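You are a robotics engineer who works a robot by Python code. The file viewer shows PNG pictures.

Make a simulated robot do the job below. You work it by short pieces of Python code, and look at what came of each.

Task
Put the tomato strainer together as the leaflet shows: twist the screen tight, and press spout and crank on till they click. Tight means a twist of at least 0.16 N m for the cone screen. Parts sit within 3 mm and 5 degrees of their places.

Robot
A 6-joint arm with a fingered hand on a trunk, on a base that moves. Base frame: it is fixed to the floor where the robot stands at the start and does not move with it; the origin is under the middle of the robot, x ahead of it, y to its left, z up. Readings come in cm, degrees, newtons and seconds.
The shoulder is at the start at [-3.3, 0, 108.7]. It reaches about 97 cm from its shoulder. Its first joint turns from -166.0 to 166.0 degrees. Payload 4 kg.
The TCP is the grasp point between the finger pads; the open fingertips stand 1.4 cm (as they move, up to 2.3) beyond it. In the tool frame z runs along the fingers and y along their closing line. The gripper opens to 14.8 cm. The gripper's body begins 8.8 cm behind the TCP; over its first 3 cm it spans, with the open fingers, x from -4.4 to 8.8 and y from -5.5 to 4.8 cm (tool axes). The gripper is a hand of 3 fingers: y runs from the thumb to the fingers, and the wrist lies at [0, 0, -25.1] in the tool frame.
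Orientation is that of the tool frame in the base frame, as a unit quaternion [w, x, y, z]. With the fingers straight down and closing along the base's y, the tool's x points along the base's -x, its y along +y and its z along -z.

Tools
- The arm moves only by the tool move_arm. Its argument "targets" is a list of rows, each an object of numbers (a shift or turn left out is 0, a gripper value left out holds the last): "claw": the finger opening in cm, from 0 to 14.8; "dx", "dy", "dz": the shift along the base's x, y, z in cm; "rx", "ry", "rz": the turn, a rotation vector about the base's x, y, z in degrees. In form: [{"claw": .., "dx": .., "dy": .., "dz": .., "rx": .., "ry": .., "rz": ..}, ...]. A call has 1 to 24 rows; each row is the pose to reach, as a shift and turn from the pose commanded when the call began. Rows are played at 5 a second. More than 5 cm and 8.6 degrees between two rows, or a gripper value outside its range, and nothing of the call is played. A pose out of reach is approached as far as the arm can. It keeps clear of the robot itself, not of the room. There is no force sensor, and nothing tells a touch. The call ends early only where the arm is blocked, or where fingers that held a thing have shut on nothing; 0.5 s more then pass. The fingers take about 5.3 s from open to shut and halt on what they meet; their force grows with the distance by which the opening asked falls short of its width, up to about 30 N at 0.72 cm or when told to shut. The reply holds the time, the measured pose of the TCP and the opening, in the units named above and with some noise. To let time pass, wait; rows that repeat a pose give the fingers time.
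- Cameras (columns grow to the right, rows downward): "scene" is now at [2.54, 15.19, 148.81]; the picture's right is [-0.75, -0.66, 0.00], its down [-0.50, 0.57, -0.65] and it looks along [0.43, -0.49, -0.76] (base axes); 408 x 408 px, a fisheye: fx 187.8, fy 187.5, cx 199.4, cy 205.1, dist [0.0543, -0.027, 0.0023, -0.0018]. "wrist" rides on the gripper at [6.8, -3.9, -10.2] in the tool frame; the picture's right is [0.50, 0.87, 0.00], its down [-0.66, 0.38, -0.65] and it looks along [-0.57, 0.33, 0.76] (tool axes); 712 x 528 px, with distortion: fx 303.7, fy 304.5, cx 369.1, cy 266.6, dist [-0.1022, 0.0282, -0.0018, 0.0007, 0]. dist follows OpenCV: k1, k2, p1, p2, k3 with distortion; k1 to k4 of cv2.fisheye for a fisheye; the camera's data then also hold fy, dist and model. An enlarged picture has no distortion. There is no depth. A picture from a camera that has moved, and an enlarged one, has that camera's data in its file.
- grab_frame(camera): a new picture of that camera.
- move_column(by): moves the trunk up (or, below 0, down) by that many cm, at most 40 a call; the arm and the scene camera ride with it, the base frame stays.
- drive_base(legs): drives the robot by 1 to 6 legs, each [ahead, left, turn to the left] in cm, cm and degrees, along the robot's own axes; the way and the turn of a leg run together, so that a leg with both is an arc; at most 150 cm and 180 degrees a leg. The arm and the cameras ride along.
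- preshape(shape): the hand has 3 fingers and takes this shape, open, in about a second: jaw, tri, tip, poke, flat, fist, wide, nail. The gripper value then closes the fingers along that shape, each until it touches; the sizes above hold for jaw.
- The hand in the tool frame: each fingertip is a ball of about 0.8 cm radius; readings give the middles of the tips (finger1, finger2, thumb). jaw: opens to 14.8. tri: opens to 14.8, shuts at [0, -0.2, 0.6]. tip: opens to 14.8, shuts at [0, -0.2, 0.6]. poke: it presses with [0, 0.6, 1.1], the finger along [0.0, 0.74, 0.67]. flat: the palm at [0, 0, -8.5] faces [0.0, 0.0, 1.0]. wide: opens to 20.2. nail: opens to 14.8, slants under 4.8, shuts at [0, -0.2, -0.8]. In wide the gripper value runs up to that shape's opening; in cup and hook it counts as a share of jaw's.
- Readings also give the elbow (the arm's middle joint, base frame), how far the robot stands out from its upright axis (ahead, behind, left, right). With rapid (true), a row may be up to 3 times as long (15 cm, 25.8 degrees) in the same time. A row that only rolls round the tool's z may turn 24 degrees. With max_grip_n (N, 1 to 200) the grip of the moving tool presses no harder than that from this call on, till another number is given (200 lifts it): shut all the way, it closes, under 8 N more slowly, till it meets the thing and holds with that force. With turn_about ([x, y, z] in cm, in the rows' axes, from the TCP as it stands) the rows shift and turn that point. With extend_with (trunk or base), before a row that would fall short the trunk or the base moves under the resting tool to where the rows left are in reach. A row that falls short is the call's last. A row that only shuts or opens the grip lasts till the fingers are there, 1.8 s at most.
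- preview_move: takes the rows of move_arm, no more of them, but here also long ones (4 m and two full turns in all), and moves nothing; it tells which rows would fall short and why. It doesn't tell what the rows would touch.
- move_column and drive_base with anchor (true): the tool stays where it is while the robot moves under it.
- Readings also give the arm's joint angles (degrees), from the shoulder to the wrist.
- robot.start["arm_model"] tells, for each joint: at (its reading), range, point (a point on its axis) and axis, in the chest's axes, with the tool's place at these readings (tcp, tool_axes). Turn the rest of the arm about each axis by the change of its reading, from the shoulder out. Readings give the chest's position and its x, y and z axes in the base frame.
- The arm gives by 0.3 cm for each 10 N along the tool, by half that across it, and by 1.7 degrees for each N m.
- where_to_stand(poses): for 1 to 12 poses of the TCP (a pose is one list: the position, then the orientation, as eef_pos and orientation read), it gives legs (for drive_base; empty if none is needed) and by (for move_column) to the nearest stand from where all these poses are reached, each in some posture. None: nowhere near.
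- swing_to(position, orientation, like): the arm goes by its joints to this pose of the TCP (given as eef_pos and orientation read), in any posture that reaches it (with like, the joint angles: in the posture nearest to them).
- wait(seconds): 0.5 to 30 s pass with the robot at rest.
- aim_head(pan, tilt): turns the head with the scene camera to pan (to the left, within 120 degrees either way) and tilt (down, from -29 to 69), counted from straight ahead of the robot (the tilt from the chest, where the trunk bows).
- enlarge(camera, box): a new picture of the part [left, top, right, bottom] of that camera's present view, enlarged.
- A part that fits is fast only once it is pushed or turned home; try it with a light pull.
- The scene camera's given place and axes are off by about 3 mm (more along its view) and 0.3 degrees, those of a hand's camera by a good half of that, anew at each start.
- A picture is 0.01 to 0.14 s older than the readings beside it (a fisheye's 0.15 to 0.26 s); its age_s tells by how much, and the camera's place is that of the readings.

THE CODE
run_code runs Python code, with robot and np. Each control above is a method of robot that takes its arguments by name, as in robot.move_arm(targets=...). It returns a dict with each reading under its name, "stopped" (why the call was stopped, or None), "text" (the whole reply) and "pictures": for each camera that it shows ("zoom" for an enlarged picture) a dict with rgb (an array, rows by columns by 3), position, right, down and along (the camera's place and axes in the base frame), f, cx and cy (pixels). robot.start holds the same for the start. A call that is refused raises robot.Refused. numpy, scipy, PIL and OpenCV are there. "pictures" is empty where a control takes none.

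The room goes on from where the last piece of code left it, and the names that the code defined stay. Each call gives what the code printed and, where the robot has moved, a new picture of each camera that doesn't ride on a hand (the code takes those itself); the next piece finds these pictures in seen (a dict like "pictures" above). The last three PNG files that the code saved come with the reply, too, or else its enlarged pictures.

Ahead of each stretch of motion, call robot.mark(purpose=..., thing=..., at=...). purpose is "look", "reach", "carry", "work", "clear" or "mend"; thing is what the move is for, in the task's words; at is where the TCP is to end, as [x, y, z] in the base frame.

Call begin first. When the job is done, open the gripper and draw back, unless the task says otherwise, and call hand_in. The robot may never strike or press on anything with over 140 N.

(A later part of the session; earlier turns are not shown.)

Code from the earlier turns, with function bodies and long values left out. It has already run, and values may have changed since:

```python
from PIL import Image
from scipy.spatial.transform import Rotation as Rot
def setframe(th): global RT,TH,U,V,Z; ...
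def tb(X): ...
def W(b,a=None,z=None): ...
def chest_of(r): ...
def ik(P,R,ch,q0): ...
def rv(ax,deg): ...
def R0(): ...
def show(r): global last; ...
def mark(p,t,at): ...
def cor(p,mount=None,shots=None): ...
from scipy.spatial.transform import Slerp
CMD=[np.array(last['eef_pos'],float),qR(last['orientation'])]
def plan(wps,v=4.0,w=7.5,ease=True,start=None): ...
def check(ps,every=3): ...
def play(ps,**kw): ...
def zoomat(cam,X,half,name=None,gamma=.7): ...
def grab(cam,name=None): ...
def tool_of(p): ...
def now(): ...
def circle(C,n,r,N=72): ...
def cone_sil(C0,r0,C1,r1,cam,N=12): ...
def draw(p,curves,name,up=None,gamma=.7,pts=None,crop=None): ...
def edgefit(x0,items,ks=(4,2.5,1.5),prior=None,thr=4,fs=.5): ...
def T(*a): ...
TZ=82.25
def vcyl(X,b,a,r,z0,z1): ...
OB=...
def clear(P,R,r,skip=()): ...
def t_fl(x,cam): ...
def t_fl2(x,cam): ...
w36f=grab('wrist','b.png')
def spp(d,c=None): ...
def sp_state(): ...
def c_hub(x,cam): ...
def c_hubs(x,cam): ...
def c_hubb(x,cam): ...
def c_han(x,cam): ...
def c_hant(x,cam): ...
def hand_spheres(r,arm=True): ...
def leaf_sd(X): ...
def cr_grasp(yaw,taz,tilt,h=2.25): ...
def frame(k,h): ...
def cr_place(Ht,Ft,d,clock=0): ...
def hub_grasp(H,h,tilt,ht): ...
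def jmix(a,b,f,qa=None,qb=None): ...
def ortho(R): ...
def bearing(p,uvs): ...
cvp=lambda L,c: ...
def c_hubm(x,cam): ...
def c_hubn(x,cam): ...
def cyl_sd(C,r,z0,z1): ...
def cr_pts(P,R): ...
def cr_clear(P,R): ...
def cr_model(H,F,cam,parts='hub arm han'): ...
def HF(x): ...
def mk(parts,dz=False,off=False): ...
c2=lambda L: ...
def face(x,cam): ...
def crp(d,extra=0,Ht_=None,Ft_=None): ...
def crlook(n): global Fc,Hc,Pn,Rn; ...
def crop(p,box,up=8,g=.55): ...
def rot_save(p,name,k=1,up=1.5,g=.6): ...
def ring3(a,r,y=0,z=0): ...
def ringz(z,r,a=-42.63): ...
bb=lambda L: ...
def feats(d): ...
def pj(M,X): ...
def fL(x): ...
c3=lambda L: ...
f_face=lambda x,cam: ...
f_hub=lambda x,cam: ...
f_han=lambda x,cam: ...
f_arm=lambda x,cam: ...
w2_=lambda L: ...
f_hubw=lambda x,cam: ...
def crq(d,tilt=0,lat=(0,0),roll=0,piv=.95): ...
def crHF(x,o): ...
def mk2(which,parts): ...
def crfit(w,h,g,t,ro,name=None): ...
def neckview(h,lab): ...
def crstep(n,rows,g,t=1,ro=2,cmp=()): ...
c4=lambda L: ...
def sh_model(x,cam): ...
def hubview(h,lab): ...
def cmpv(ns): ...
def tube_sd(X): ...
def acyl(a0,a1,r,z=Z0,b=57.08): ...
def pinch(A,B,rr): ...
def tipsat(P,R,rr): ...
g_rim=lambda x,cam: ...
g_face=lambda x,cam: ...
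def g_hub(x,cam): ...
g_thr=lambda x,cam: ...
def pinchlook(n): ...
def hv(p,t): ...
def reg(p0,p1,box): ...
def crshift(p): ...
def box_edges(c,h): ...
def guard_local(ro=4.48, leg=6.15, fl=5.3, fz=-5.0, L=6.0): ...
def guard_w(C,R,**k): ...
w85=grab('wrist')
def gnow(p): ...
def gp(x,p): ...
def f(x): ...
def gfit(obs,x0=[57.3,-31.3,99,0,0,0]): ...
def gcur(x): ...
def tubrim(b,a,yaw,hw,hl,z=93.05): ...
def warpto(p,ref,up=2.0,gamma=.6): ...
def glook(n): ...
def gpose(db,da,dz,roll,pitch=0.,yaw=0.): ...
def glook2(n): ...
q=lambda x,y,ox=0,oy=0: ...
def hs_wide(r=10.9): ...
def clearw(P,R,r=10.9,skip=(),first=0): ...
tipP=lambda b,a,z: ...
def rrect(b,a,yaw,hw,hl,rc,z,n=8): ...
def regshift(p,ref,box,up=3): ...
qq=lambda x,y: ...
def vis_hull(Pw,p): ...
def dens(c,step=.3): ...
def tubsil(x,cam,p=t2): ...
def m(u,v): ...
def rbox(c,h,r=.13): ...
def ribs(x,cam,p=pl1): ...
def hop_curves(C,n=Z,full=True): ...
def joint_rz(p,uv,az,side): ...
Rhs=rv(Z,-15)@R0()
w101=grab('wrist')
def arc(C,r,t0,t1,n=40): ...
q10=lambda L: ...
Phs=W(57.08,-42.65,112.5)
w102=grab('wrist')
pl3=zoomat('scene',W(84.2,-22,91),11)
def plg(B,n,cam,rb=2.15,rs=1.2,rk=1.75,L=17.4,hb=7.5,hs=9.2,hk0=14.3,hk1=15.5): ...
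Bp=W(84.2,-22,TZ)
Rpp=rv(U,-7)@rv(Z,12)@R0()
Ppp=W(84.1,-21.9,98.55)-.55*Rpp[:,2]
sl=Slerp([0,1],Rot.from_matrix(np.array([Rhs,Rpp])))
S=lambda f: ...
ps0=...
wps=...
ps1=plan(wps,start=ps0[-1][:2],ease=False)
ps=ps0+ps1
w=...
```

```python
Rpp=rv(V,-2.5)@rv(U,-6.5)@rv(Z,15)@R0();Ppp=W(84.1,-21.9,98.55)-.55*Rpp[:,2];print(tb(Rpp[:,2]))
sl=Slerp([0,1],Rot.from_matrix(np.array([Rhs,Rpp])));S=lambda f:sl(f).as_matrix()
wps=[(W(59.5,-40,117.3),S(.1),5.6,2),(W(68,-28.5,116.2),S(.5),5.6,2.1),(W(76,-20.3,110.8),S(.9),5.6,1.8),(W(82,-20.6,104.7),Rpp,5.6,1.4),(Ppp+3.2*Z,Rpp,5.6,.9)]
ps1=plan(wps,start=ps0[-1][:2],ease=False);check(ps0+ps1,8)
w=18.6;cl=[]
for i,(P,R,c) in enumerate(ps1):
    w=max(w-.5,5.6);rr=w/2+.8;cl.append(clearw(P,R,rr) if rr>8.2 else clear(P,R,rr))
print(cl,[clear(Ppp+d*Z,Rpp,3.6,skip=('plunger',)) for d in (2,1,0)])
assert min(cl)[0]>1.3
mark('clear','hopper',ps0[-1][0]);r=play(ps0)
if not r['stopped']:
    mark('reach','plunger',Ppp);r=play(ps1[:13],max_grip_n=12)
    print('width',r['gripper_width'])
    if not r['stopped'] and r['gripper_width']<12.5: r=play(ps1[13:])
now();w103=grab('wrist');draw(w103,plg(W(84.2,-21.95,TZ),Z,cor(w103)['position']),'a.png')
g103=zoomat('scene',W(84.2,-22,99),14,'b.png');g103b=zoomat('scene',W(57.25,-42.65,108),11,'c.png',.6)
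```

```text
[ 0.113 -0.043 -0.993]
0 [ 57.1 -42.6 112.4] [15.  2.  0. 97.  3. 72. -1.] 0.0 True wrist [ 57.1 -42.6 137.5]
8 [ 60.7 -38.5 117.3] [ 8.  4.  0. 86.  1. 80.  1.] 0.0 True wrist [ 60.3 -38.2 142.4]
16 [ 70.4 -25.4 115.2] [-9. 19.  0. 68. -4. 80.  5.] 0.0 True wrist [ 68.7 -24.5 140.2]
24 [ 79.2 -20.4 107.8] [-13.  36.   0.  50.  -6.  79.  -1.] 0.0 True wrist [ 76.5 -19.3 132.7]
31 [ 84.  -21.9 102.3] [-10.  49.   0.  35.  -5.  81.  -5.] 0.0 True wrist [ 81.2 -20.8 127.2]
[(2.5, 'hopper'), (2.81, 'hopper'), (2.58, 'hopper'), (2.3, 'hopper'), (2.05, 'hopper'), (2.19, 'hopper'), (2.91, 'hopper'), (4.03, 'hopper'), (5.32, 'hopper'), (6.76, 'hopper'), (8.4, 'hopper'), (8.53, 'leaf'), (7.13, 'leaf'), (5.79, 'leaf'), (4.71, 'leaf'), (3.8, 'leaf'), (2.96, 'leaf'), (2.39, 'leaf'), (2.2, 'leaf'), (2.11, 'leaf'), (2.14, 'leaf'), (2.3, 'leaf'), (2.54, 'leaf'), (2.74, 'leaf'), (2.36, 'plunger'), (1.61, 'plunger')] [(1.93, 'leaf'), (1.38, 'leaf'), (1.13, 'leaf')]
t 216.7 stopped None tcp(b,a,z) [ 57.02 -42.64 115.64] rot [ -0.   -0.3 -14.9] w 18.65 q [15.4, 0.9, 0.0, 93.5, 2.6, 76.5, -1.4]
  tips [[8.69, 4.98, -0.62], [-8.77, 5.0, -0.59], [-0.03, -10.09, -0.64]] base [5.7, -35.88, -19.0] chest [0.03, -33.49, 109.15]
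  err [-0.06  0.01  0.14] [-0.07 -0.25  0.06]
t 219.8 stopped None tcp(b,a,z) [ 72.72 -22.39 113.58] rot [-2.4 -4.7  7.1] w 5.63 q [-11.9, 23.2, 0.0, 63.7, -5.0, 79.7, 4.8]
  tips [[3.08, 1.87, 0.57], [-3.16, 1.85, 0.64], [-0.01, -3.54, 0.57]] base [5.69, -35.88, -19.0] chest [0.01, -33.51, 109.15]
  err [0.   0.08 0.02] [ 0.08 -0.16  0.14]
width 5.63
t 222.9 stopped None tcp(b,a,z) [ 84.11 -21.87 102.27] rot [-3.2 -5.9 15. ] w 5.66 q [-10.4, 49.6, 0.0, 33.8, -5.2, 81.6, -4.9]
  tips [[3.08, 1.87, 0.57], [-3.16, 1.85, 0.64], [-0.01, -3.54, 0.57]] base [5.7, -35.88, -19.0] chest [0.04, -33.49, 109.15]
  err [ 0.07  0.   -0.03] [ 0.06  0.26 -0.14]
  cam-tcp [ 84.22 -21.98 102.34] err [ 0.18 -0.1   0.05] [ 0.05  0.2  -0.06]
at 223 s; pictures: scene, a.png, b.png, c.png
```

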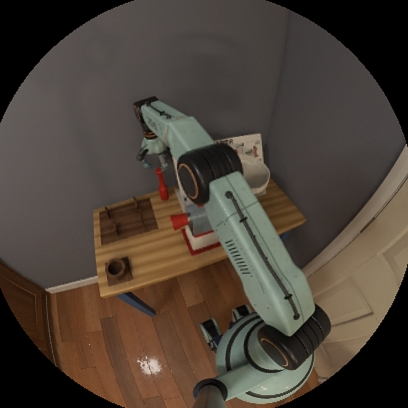

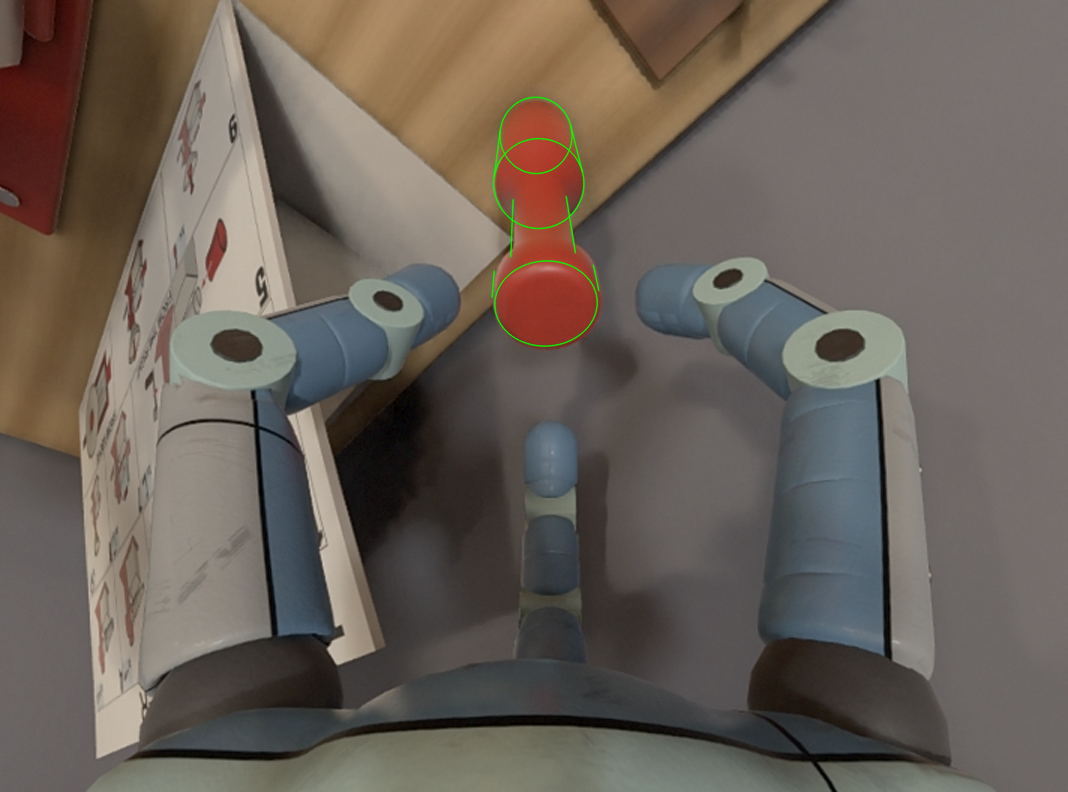

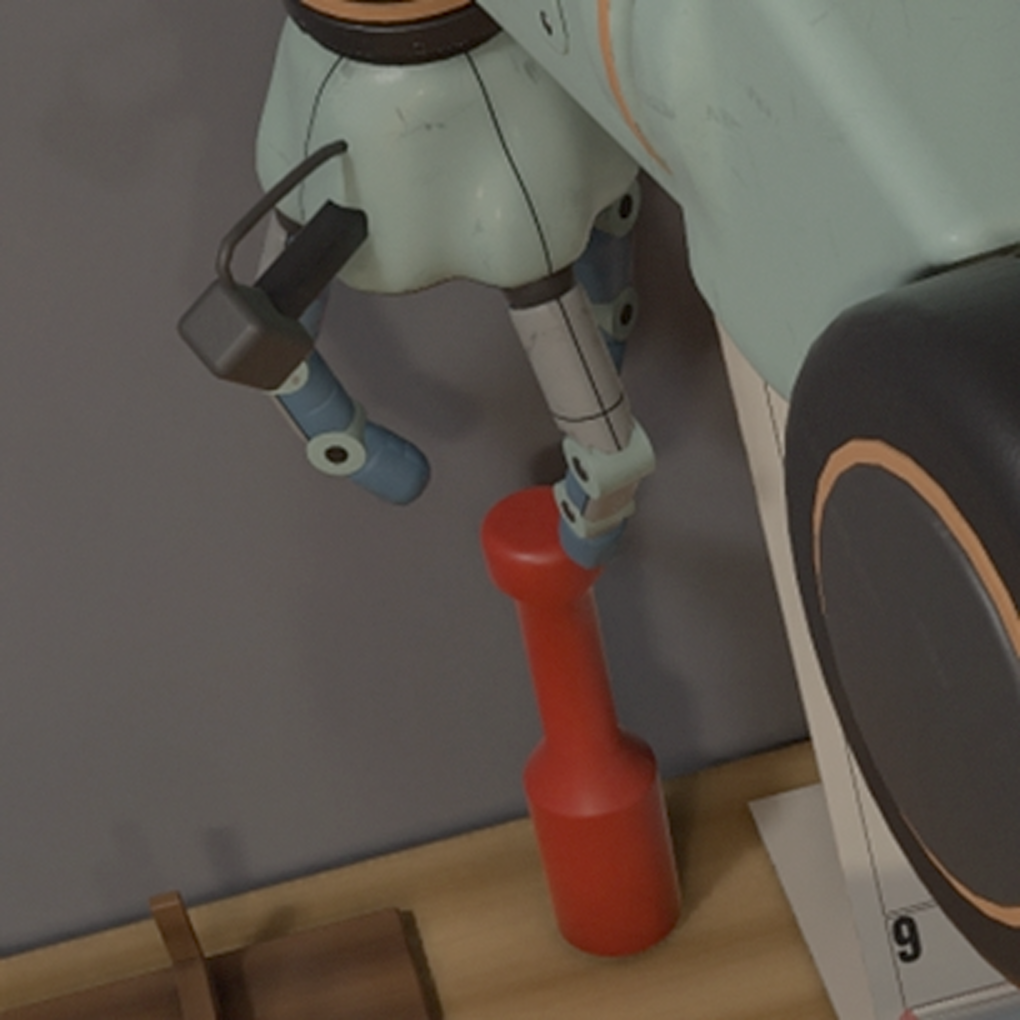

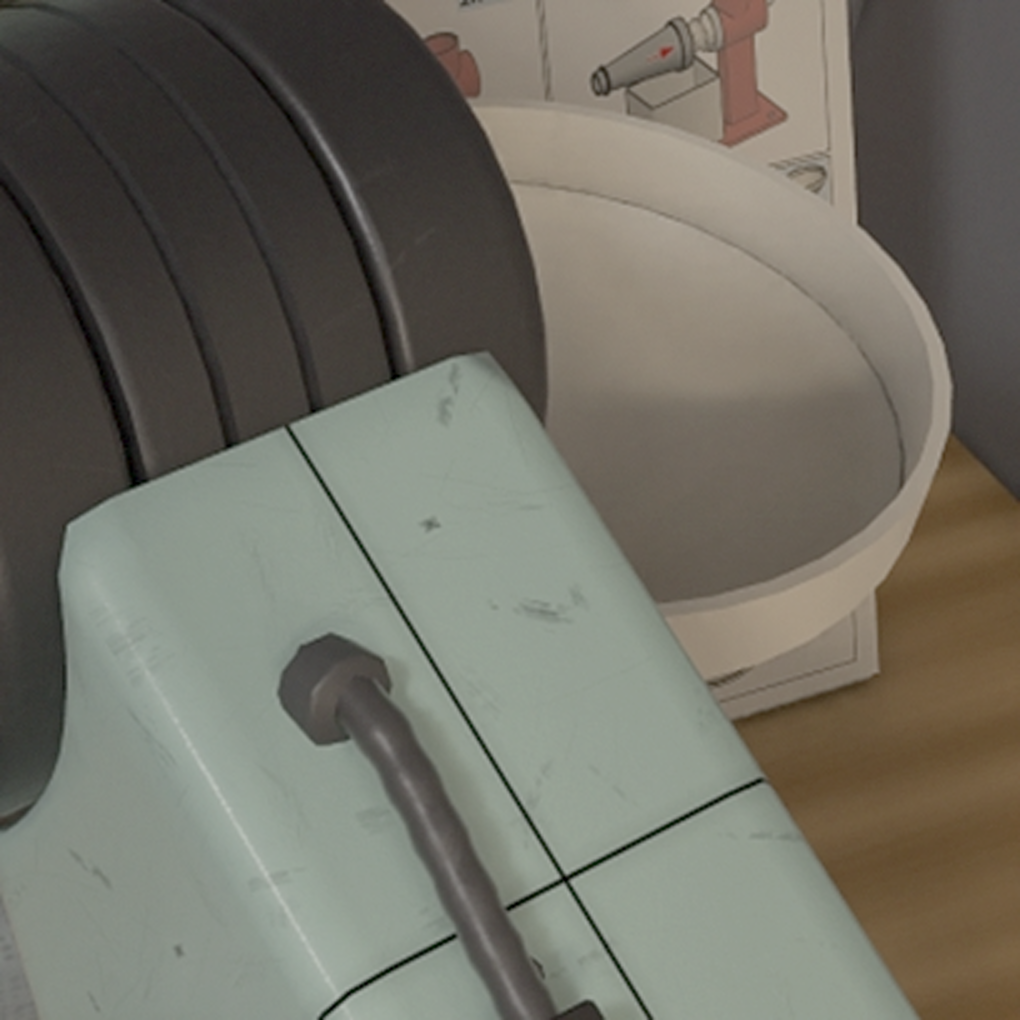

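```python
Ppp=Ppp-.05*V+.02*U-.05*Z
mark('reach','plunger',Ppp)
r=play([(Ppp+2.3*Z,Rpp,5.6),(Ppp+1.0*Z,Rpp,5.2),(Ppp+.2*Z,Rpp,4.8),(Ppp,Rpp,4.4),(Ppp,Rpp,0.)],max_grip_n=12)
now();w104=grab('wrist');draw(w104,plg(W(84.2,-21.95,TZ),Z,cor(w104)['position']),'a.png')
g104=zoomat('scene',W(84.2,-22,93),11);draw(g104,plg(W(84.2,-21.95,TZ),Z,cor(g104)['position']),'b.png')
```

```text
t 225.6 stopped None tcp(b,a,z) [ 84.08 -21.89  98.94] rot [-3.2 -6.  15.2] w 2.97 q [-10.3, 48.9, 0.0, 40.6, -5.3, 75.5, -4.4]
  tips [[2.15, 1.18, 0.56], [-2.45, 1.34, 0.55], [-0.02, -1.53, 0.51]] base [5.7, -35.88, -19.0] chest [0.04, -33.5, 109.15]
  err [ 0.09 -0.04 -0.11] [0.1  0.11 0.03]
  cam-tcp [ 84.14 -22.06  99.17] err [ 0.15 -0.2   0.12] [-0.    0.05 -0.15]
at 226 s; pictures: scene, a.png, b.png
```

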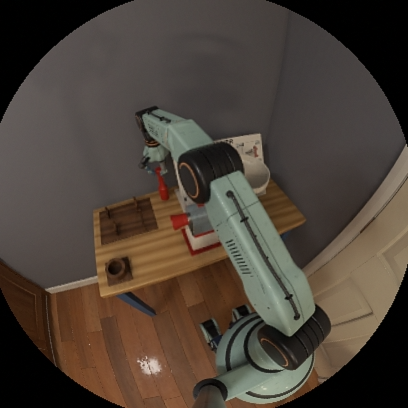

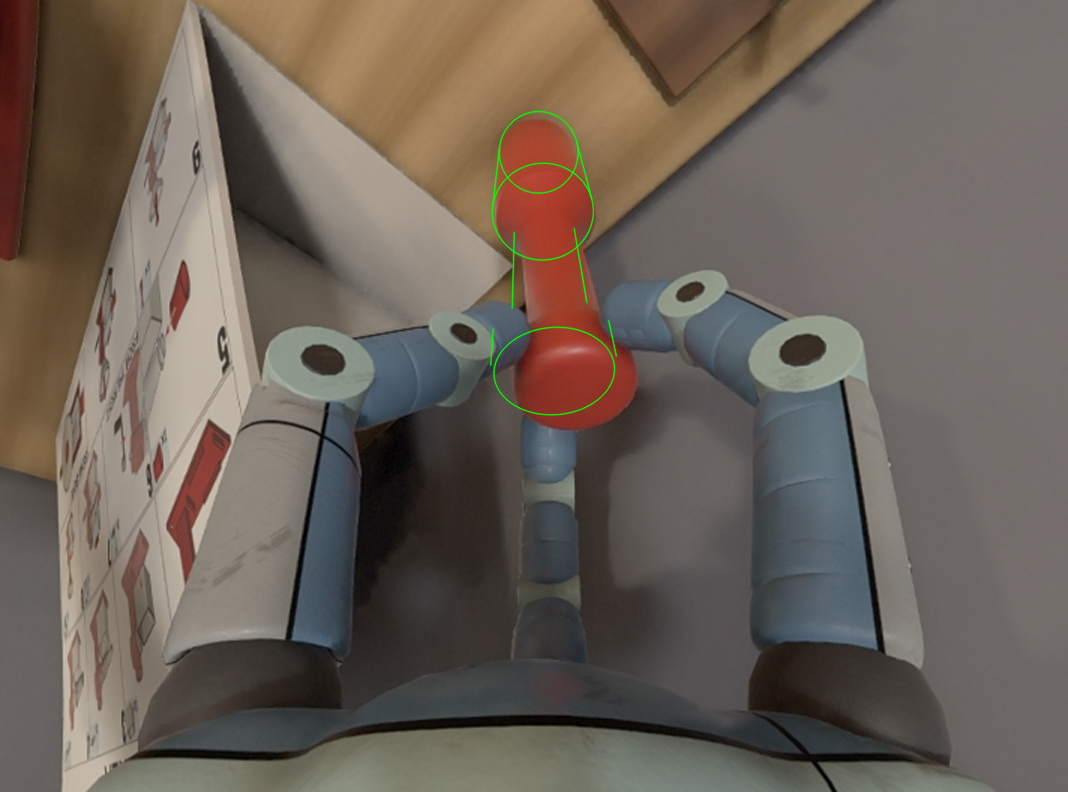

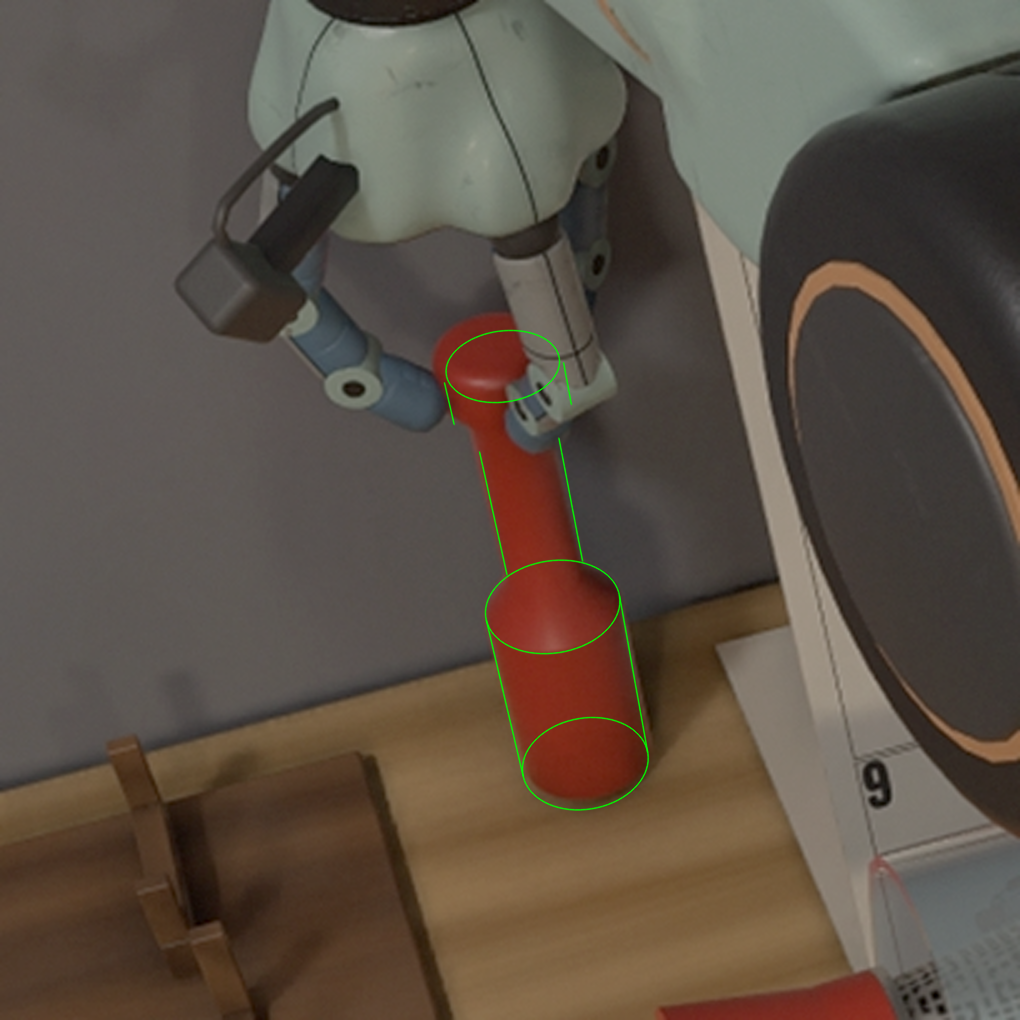

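```python
import time
w104z=zoomat('wrist',W(84.6,-21.8,98.5),3.6,'a.png',.6)
time.sleep(2.0)
w104y=zoomat('wrist',W(84.6,-21.8,98.5),3.6)
print(np.abs(w104z['rgb'].astype(float)-w104y['rgb']).mean())
rr_=robot.grab_frame(camera='wrist');print([k_ for k_ in rr_.keys()]);print(rr_['text'][:300])
Pn,Rn=tool_of(w104)
def plfit(x0,pics,ks=(5,3,2),masks=None):
    def cur(x,cam):
        B=W(*x[:3]);n=Z+np.radians(x[3])*V+np.radians(x[4])*U;n/=np.linalg.norm(n)
        return cone_sil(B+.8*n,2.17,B+7*n,2.17,cam,12)+cone_sil(B+9.6*n,1.17,B+13.8*n,1.17,cam,10)+cone_sil(B+16*n,1.76,B+17*n,1.76,cam,4)
    return edgefit(x0,[(p,cur) for p in pics],ks=ks,prior=[5,5,.05,50,50]),cur
(xp,E),pcur=plfit([84.2,-21.95,TZ+.1,2,.8],[w104,g104])
n=Z+np.radians(xp[3])*V+np.radians(xp[4])*U;n/=np.linalg.norm(n);B=W(*xp[:3])
for t_ in last['fingertips']:
    d=Pn+Rn@np.array(t_)-B;h=d@n;rad=d-h*n;lt=Rn.T@rad;print('h',round(h,2),'r',round(np.linalg.norm(rad),2),'az',round(np.degrees(np.arctan2(lt[1],lt[0]))))
draw(w36f,[],'b.png',up=8,crop=(1850,2950,3250,3500))
```

```text
0.9685715455490522
['stopped', 'text', 'taken', 'pictures']
taken
fit [ 84.194 -22.172  82.323   2.078   1.32 ] [(50, 0.33), (49, 0.23)]
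h 16.31 r 2.09 az 15
h 16.61 r 2.66 az 165
h 16.11 r 2.16 az -94
at 226 s; pictures: a.png, b.png
```

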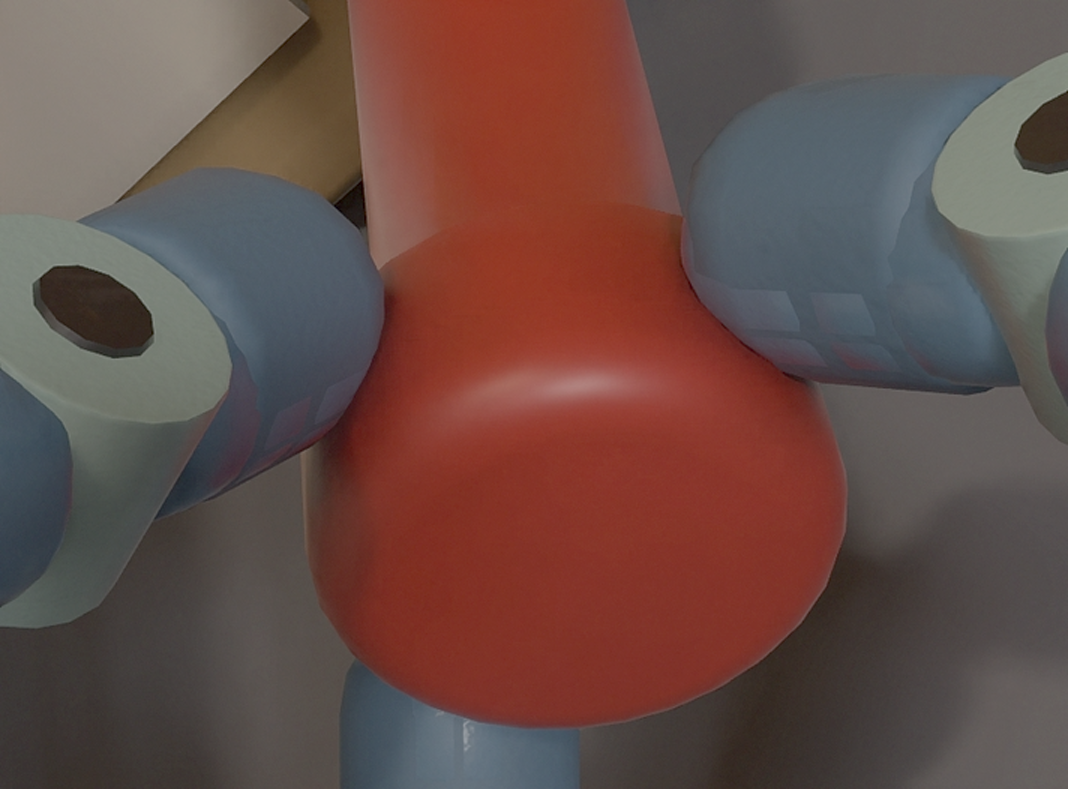

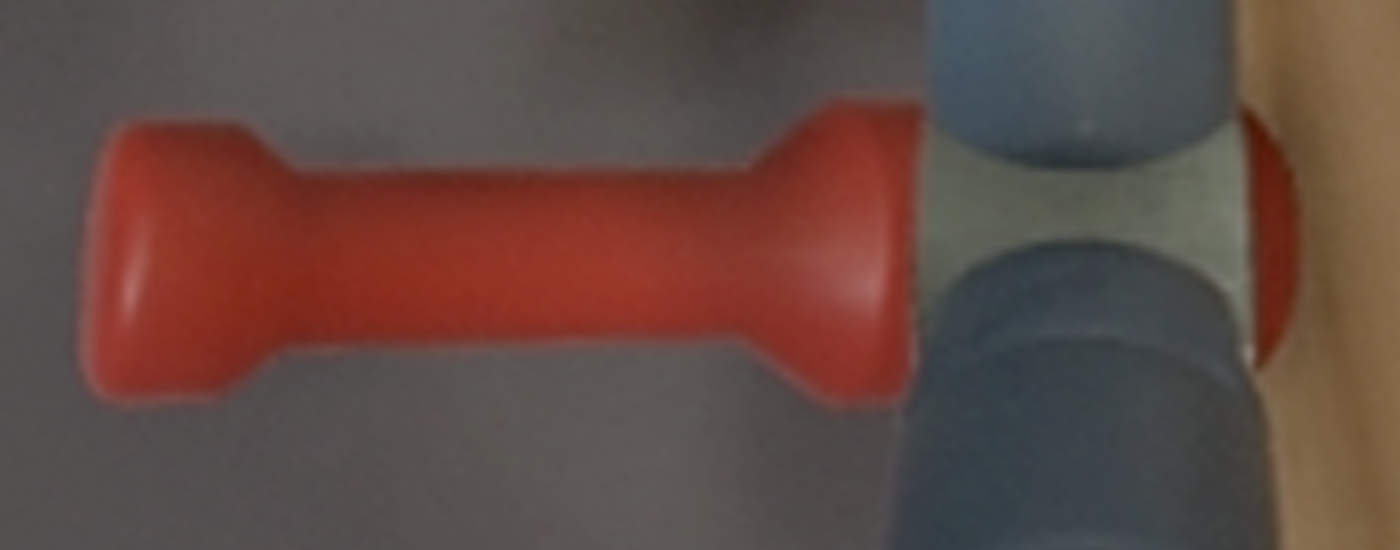

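```python
bl=Rn.T@(B-Pn);nl=Rn.T@n
def align(a,b): 
    ax=np.cross(a,b);return Rot.from_rotvec(ax/np.linalg.norm(ax)*np.arccos(np.clip(a@b,-1,1))).as_matrix()
Rps=rv(Z,-25)@align(Rpp@nl,Z)@Rpp
Pps=W(57.1,-42.62,101.1)-Rps@bl;print(tb(Pps),tb(Rps[:,2]))
sl=Slerp([0,1],Rot.from_matrix(np.array([Rpp,Rps])));S=lambda f:sl(f).as_matrix()
wps=[(Ppp+1.2*Z-.1*V,Rpp,None,.8),(W(82.3,-21.4,104.5),S(.03),None,2.2),(W(77,-21,113),S(.15),None,3),(W(70,-23.5,124),S(.4),None,3),(W(63.5,-31,132),S(.7),None,2.8),(Pps+14.3*Z+1.2*V+2.5*U,S(.97),None,2.4),(Pps+10*Z,Rps,None,2),(Pps+5.6*Z,Rps,None,1.8)]
ps=plan(wps);check(ps,3)
out=[]
for P,R,c in ps:
    X=tb(P+(bl+np.outer(np.linspace(0,8,9),nl))@R.T);X=np.concatenate([X+[2.2*np.cos(t),2.2*np.sin(t),0] for t in np.radians(np.arange(0,360,30))])
    d={k_:round(float(f(X).min()),1) for k_,f in OB.items() if k_ not in('plunger','table','hopper')}
    rad=np.hypot(X[:,0]-57.25,X[:,1]+42.7);d['rim']=round(float(np.hypot(rad-8.4,np.maximum(X[:,2]-113.6,0)).min()),1)
    k_=min(d,key=d.get);out.append((k_,d[k_],clear(P,R,2.6,skip=('plunger',))[0]))
print(out)
mark('carry','plunger',Pps);r=play(ps[:2])
w105z=zoomat('wrist',CMD[0]+(W(84.6,-21.8,98.5)-Ppp),3.6,'a.png',.6);w105=grab('wrist','b.png')
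```

```text
[ 56.382 -42.59  117.928] [ 0.126 -0.081 -0.989]
0 [ 84.  -21.9  99.3] [-10.  48.   0.  41.  -5.  76.  -5.] 0.0 True wrist [ 81.1 -20.8 124.2]
3 [ 82.4 -21.4 104.3] [-11.  44.   0.  42.  -6.  79.  -3.] 0.0 True wrist [ 79.6 -20.3 129.2]
6 [ 77.9 -21.  111.7] [-13.  33.   0.  50.  -6.  82.   1.] 0.0 True wrist [ 75.  -19.8 136.6]
9 [ 73.1 -21.9 119.3] [-13.  24.   0.  54.  -7.  88.   4.] 0.0 True wrist [ 70.2 -20.6 144.2]
12 [ 68.6 -24.5 126.1] [-12.  16.   0.  54.  -7.  94.   7.] 0.0 True wrist [ 65.6 -23.  150.9]
15 [ 64.5 -29.7 131.6] [ -6.  10.   0.  54.  -6. 100.   5.] 0.0 True wrist [ 61.4 -28.  156.5]
18 [ 60.2 -35.8 132.2] [ 3.  2.  0. 64. -3. 97.  2.] 0.0 True wrist [ 57.  -33.9 157. ]
21 [ 57.1 -41.  131.7] [12. -3.  0. 71. -1. 94. -3.] 0.0 True wrist [ 54.  -38.9 156.6]
24 [ 56.4 -42.6 126.1] [15. -5.  0. 84. -0. 84. -5.] 0.0 True wrist [ 53.2 -40.6 150.9]
26 [ 56.4 -42.6 123.5] [14. -6.  0. 89. -0. 80. -5.] 0.0 True wrist [ 53.2 -40.6 148.3]
[('leaf', 3.3, 1.21), ('leaf', 3.4, 1.52), ('leaf', 4.3, 2.35), ('leaf', 6.0, 1.9), ('leaf', 5.0, 2.21), ('leaf', 4.3, 3.73), ('leaf', 4.2, 5.53), ('leaf', 4.1, 7.75), ('leaf', 4.6, 10.25), ('leaf', 5.8, 12.9), ('leaf', 7.4, 15.2), ('leaf', 9.2, 15.12), ('guard', 9.9, 15.33), ('rim', 9.0, 15.83), ('rim', 6.8, 16.47), ('rim', 4.6, 16.93), ('rim', 2.8, 16.81), ('rim', 1.7, 16.62), ('rim', 1.8, 16.65), ('rim', 2.0, 16.69), ('rim', 3.4, 16.7), ('rim', 4.6, 16.22), ('rim', 5.6, 14.34), ('rim', 6.0, 12.31), ('body', 4.5, 10.58), ('body', 2.7, 8.81), ('body', 1.9, 8.0)]
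t 226.4 stopped None tcp(b,a,z) [ 83.88 -21.72 100.2 ] rot [-3.2 -6.  15.2] w 2.97 q [-10.4, 48.4, 0.0, 39.7, -5.3, 76.9, -4.5]
  tips [[2.15, 1.18, 0.56], [-2.45, 1.34, 0.55], [-0.02, -1.53, 0.51]] base [5.7, -35.88, -19.0] chest [0.03, -33.49, 109.15]
  err [-0.01  0.14 -0.06] [0.1  0.11 0.04]
at 226 s; pictures: scene, a.png, b.png
```

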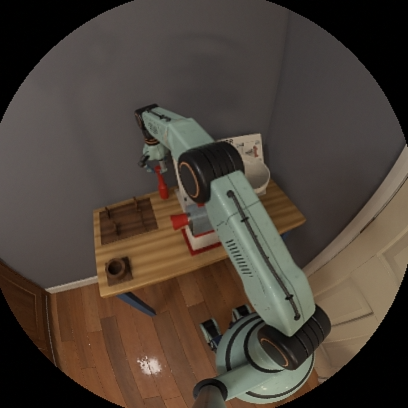

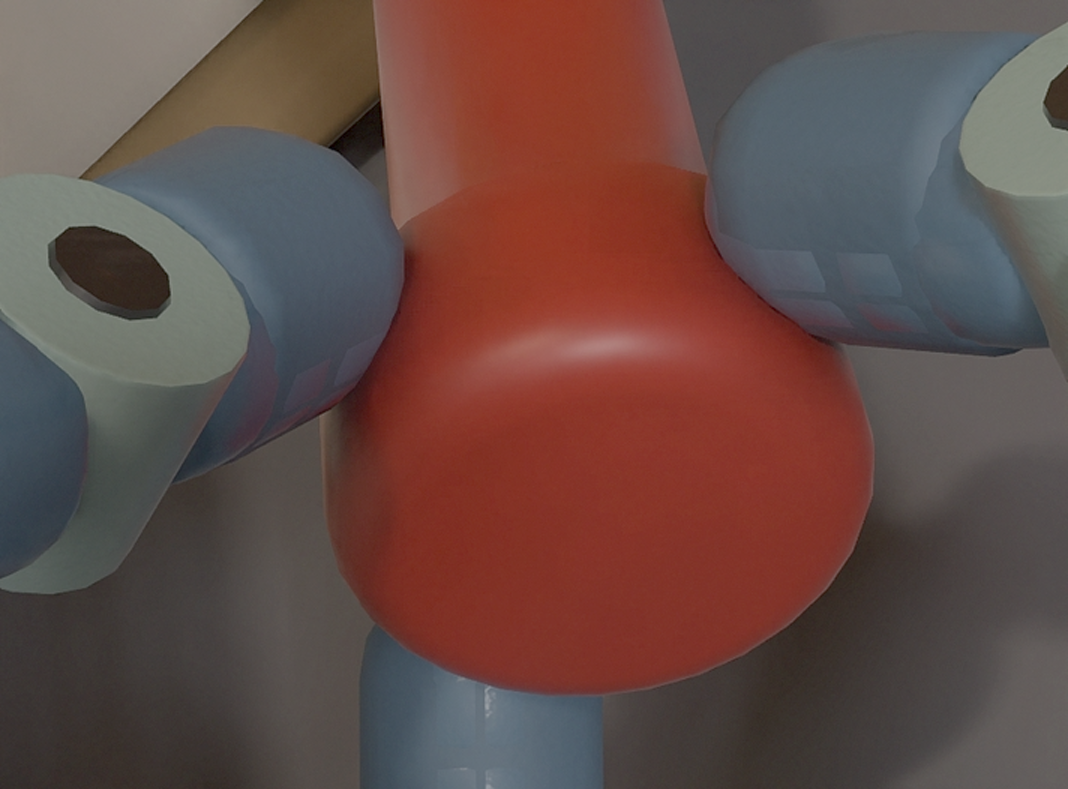

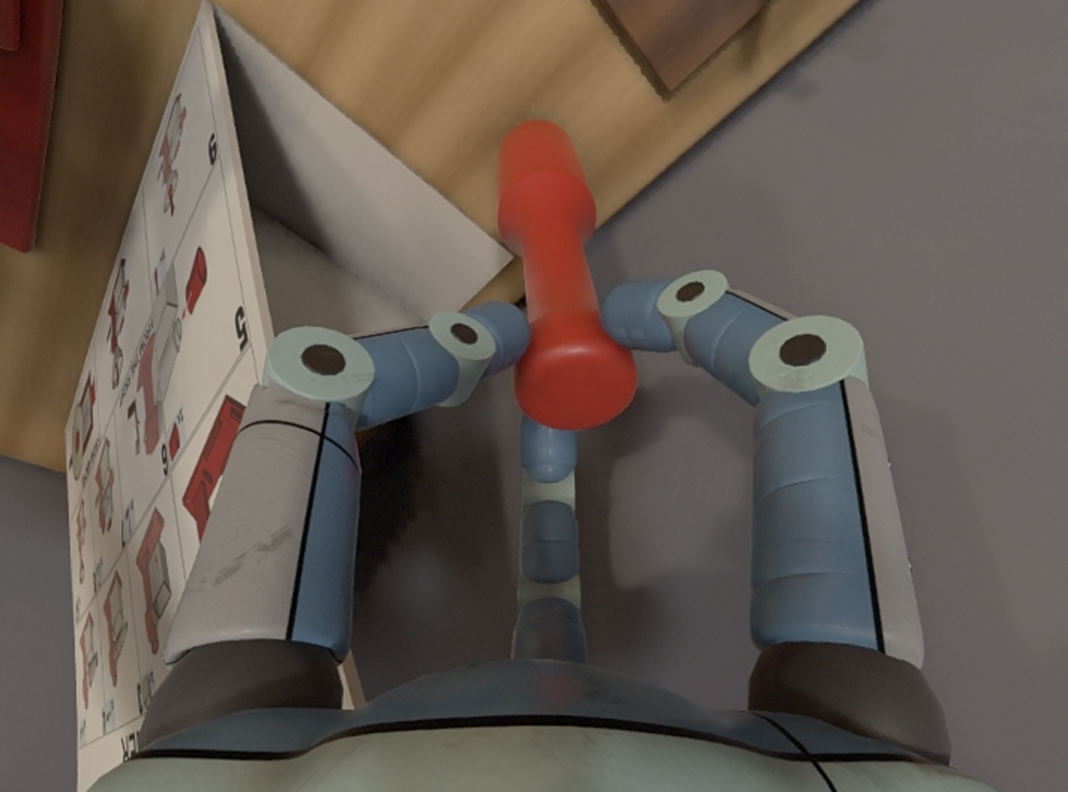

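```python
r=play(ps[2:])
now();w106=grab('wrist');w106z=zoomat('wrist',W(57.25,-42.65,107.5),5,'a.png',.55);g106=zoomat('scene',W(57.25,-42.65,113),11.5,'b.png',.6);draw(w106,[],'c.png')
```

```text
t 229.6 stopped None tcp(b,a,z) [ 65.88 -27.71 130.32] rot [-3.9 -7.   0.4] w 2.97 q [-8.6, 12.5, 0.0, 52.6, -6.2, 99.2, 6.0]
  tips [[2.23, 1.28, 0.49], [-2.45, 1.34, 0.55], [-0.02, -1.53, 0.51]] base [5.7, -35.88, -19.0] chest [0.04, -33.5, 109.15]
  err [0.06 0.11 0.03] [-0.19 -0.01  0.06]
t 232.4 stopped None tcp(b,a,z) [ 56.27 -42.68 123.52] rot [-4.  -7.5 -9.8] w 2.97 q [14.5, -5.8, 0.0, 89.0, -0.2, 79.7, -4.8]
  tips [[2.23, 1.28, 0.49], [-2.31, 1.26, 0.56], [-0.02, -1.53, 0.51]] base [5.7, -35.88, -19.0] chest [0.03, -33.5, 109.15]
  err [-0.11 -0.09 -0.01] [0.06 0.14 0.15]
  cam-tcp [ 56.38 -42.69 123.81] err [-0.   -0.1   0.28] [0.17 0.04 0.24]
at 232 s; pictures: scene, a.png, b.png, c.png
```

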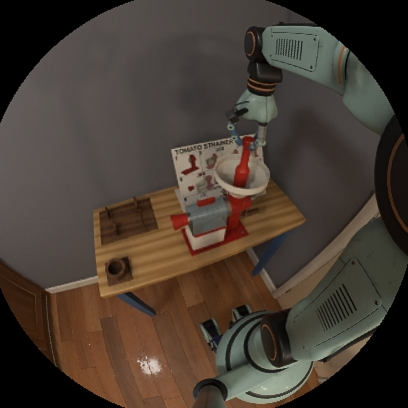

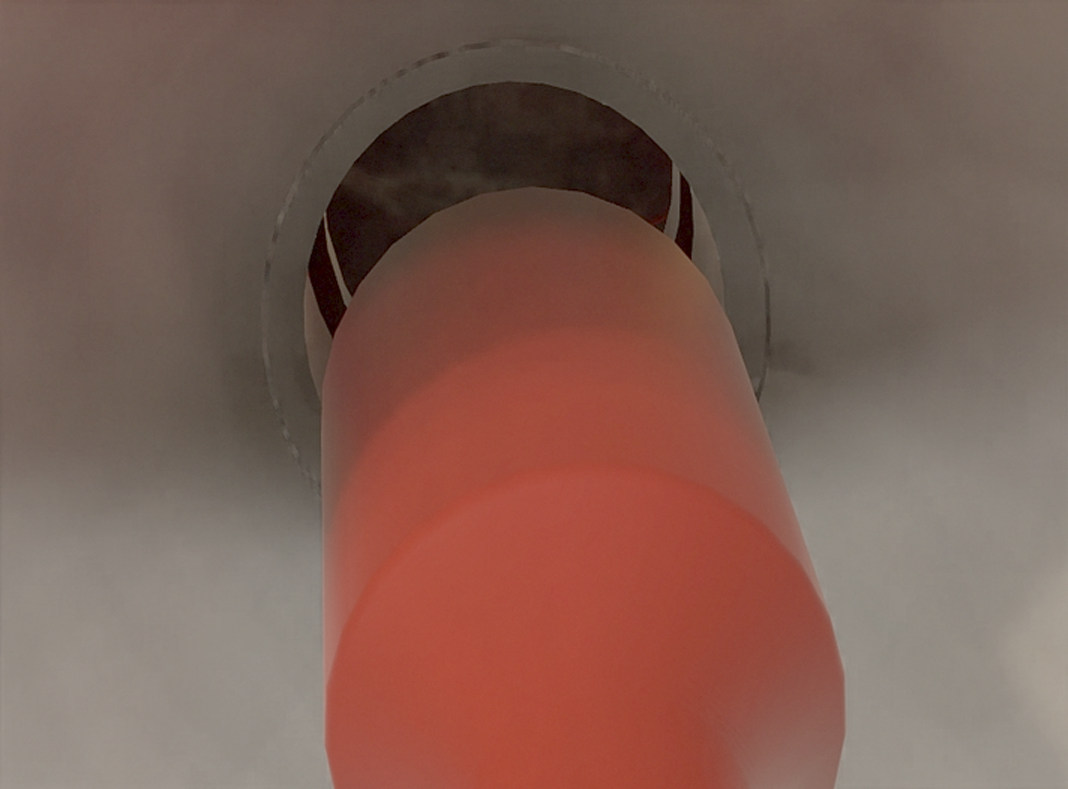

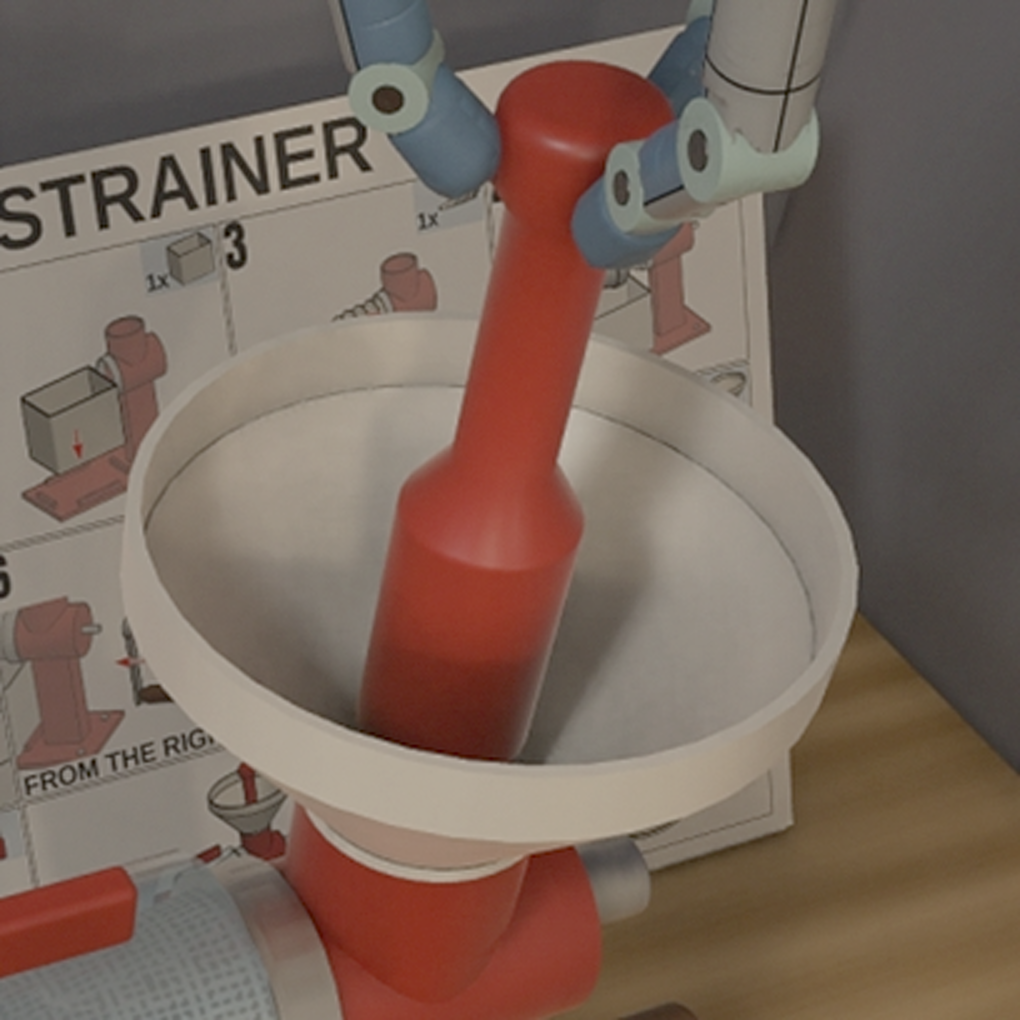

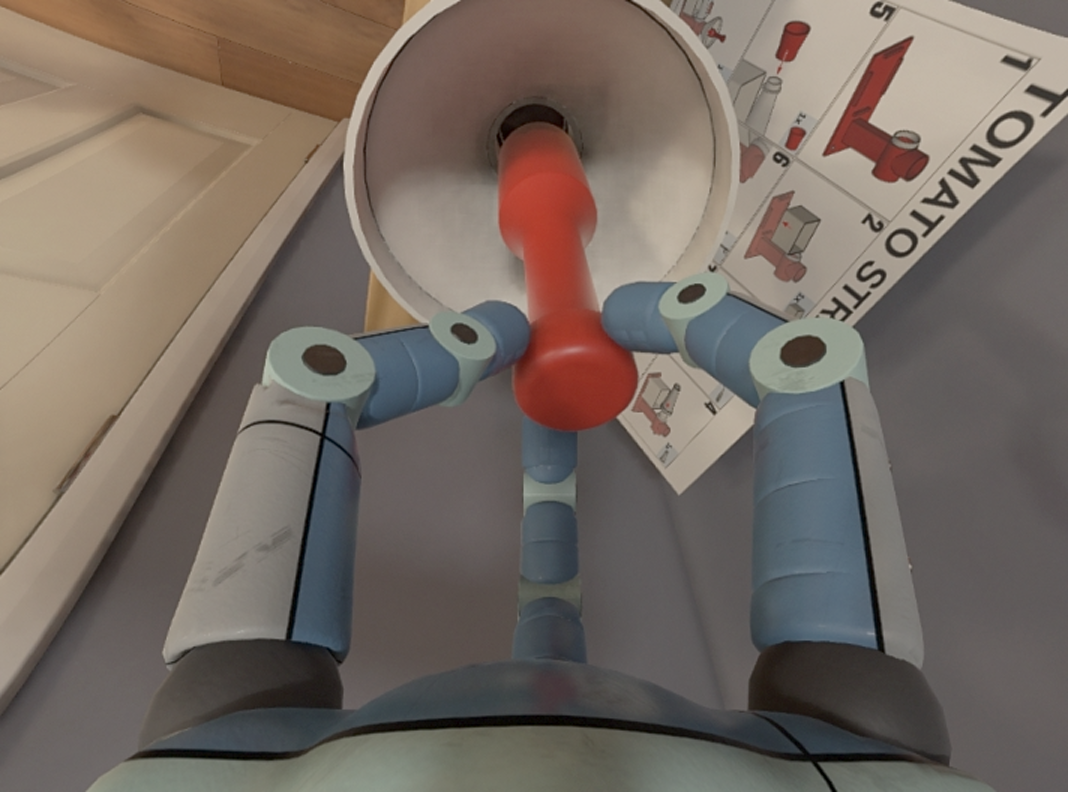

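```python
P_th=[(305,300),(310,255),(327,208),(355,160),(400,117),(460,90),(515,81),(570,88),(625,115),(672,162),(705,215),(722,275),(312,370)]
P_pb=[(345,315),(392,245),(440,210),(490,192),(535,187),(585,192),(630,210),(675,243),(705,285)]
P_sh=[(327,700),(350,615),(400,545),(480,488),(580,463),(680,480),(770,535),(825,610),(845,690)]
def ax(x,i): n=Z+np.radians(x[i+3])*V+np.radians(x[i+4])*U;return W(*x[i:i+3]),n/np.linalg.norm(n)
# x: plunger(5) hopper throat(5) r_bottom r_shoulder r_stem r_throat h_shoulder | scene offset(3)
def psil(x,cam,o=0):
    B,n=ax(x,0);B=B+o;rr=lambda h:x[10]+(x[11]-x[10])*h/7.3
    return cone_sil(B+1.5*n,rr(1.5),B+6.9*n,rr(6.9),cam,12)+cone_sil(B+9.8*n,x[12],B+13.5*n,x[12],cam,10)
def hrim(x,cam,o=0,t=((20,62),(282,330))):
    B,n=ax(x,5);Q=align(Z,n) if np.linalg.norm(n-Z)>1e-9 else np.eye(3)
    return [B+o+(arc(8.65*Z,8.53,a,b,14))@Q.T for a,b in t]
so=lambda x:W(*x[15:18])-W(0,0,0)
items=[(w106z,lambda x,c:[circle(*ax(x,5),x[13])],P_th),(w106z,lambda x,c:[circle(*ax(x,0),x[10])],P_pb),(w106z,lambda x,c:[circle(ax(x,0)[0]+x[14]*ax(x,0)[1],ax(x,0)[1],x[11])],P_sh),
 (w106,psil),(g106,lambda x,c:psil(x,c,so(x))),(w106,lambda x,c:hrim(x,c,0,((-10,70),(150,230)))),(g106,lambda x,c:hrim(x,c,so(x),((-10,45),(255,305))))]
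x0=[57.2,-42.7,106.9,0.01,0.01,57.2,-42.7,104.8,0.01,0.01,2.08,2.2,1.17,2.27,7.3,0,0,0]
xq,E=edgefit(x0,items,ks=(5,3,2),prior=[5,5,.15,50,50,5,5,.15,3,3,.1,.05,.1,.05,.3,.2,.2,.2])
print('plunger bottom - throat',(xq[:3]-xq[5:8]).round(2),'tilts',xq[3:5].round(2),xq[8:10].round(2))
draw(g106,items[4][1](xq,cor(g106)['position'])+items[6][1](xq,0),'a.png',pts=np.r_[E[4],E[6]]);draw(w106,psil(xq,cor(w106)['position'])+items[5][1](xq,0),'b.png',up=3,crop=(600,0,1600,900),pts=np.r_[E[3],E[5]])
```

```text
fit [ 57.399 -42.999 106.878  -0.72    0.498  57.185 -42.675 105.188   0.084  -0.612   2.179   2.186   1.176   2.275   7.2    -0.237   0.075   0.037] [(13, 0.4), (9, 0.28), (9, 0.46), (44, 0.23), (44, 0.12), (28, 0.15), (25, 0.45)]
plunger bottom - throat [ 0.21 -0.32  1.69] tilts [-0.72  0.5 ] [ 0.08 -0.61]
at 232 s; pictures: a.png, b.png
```

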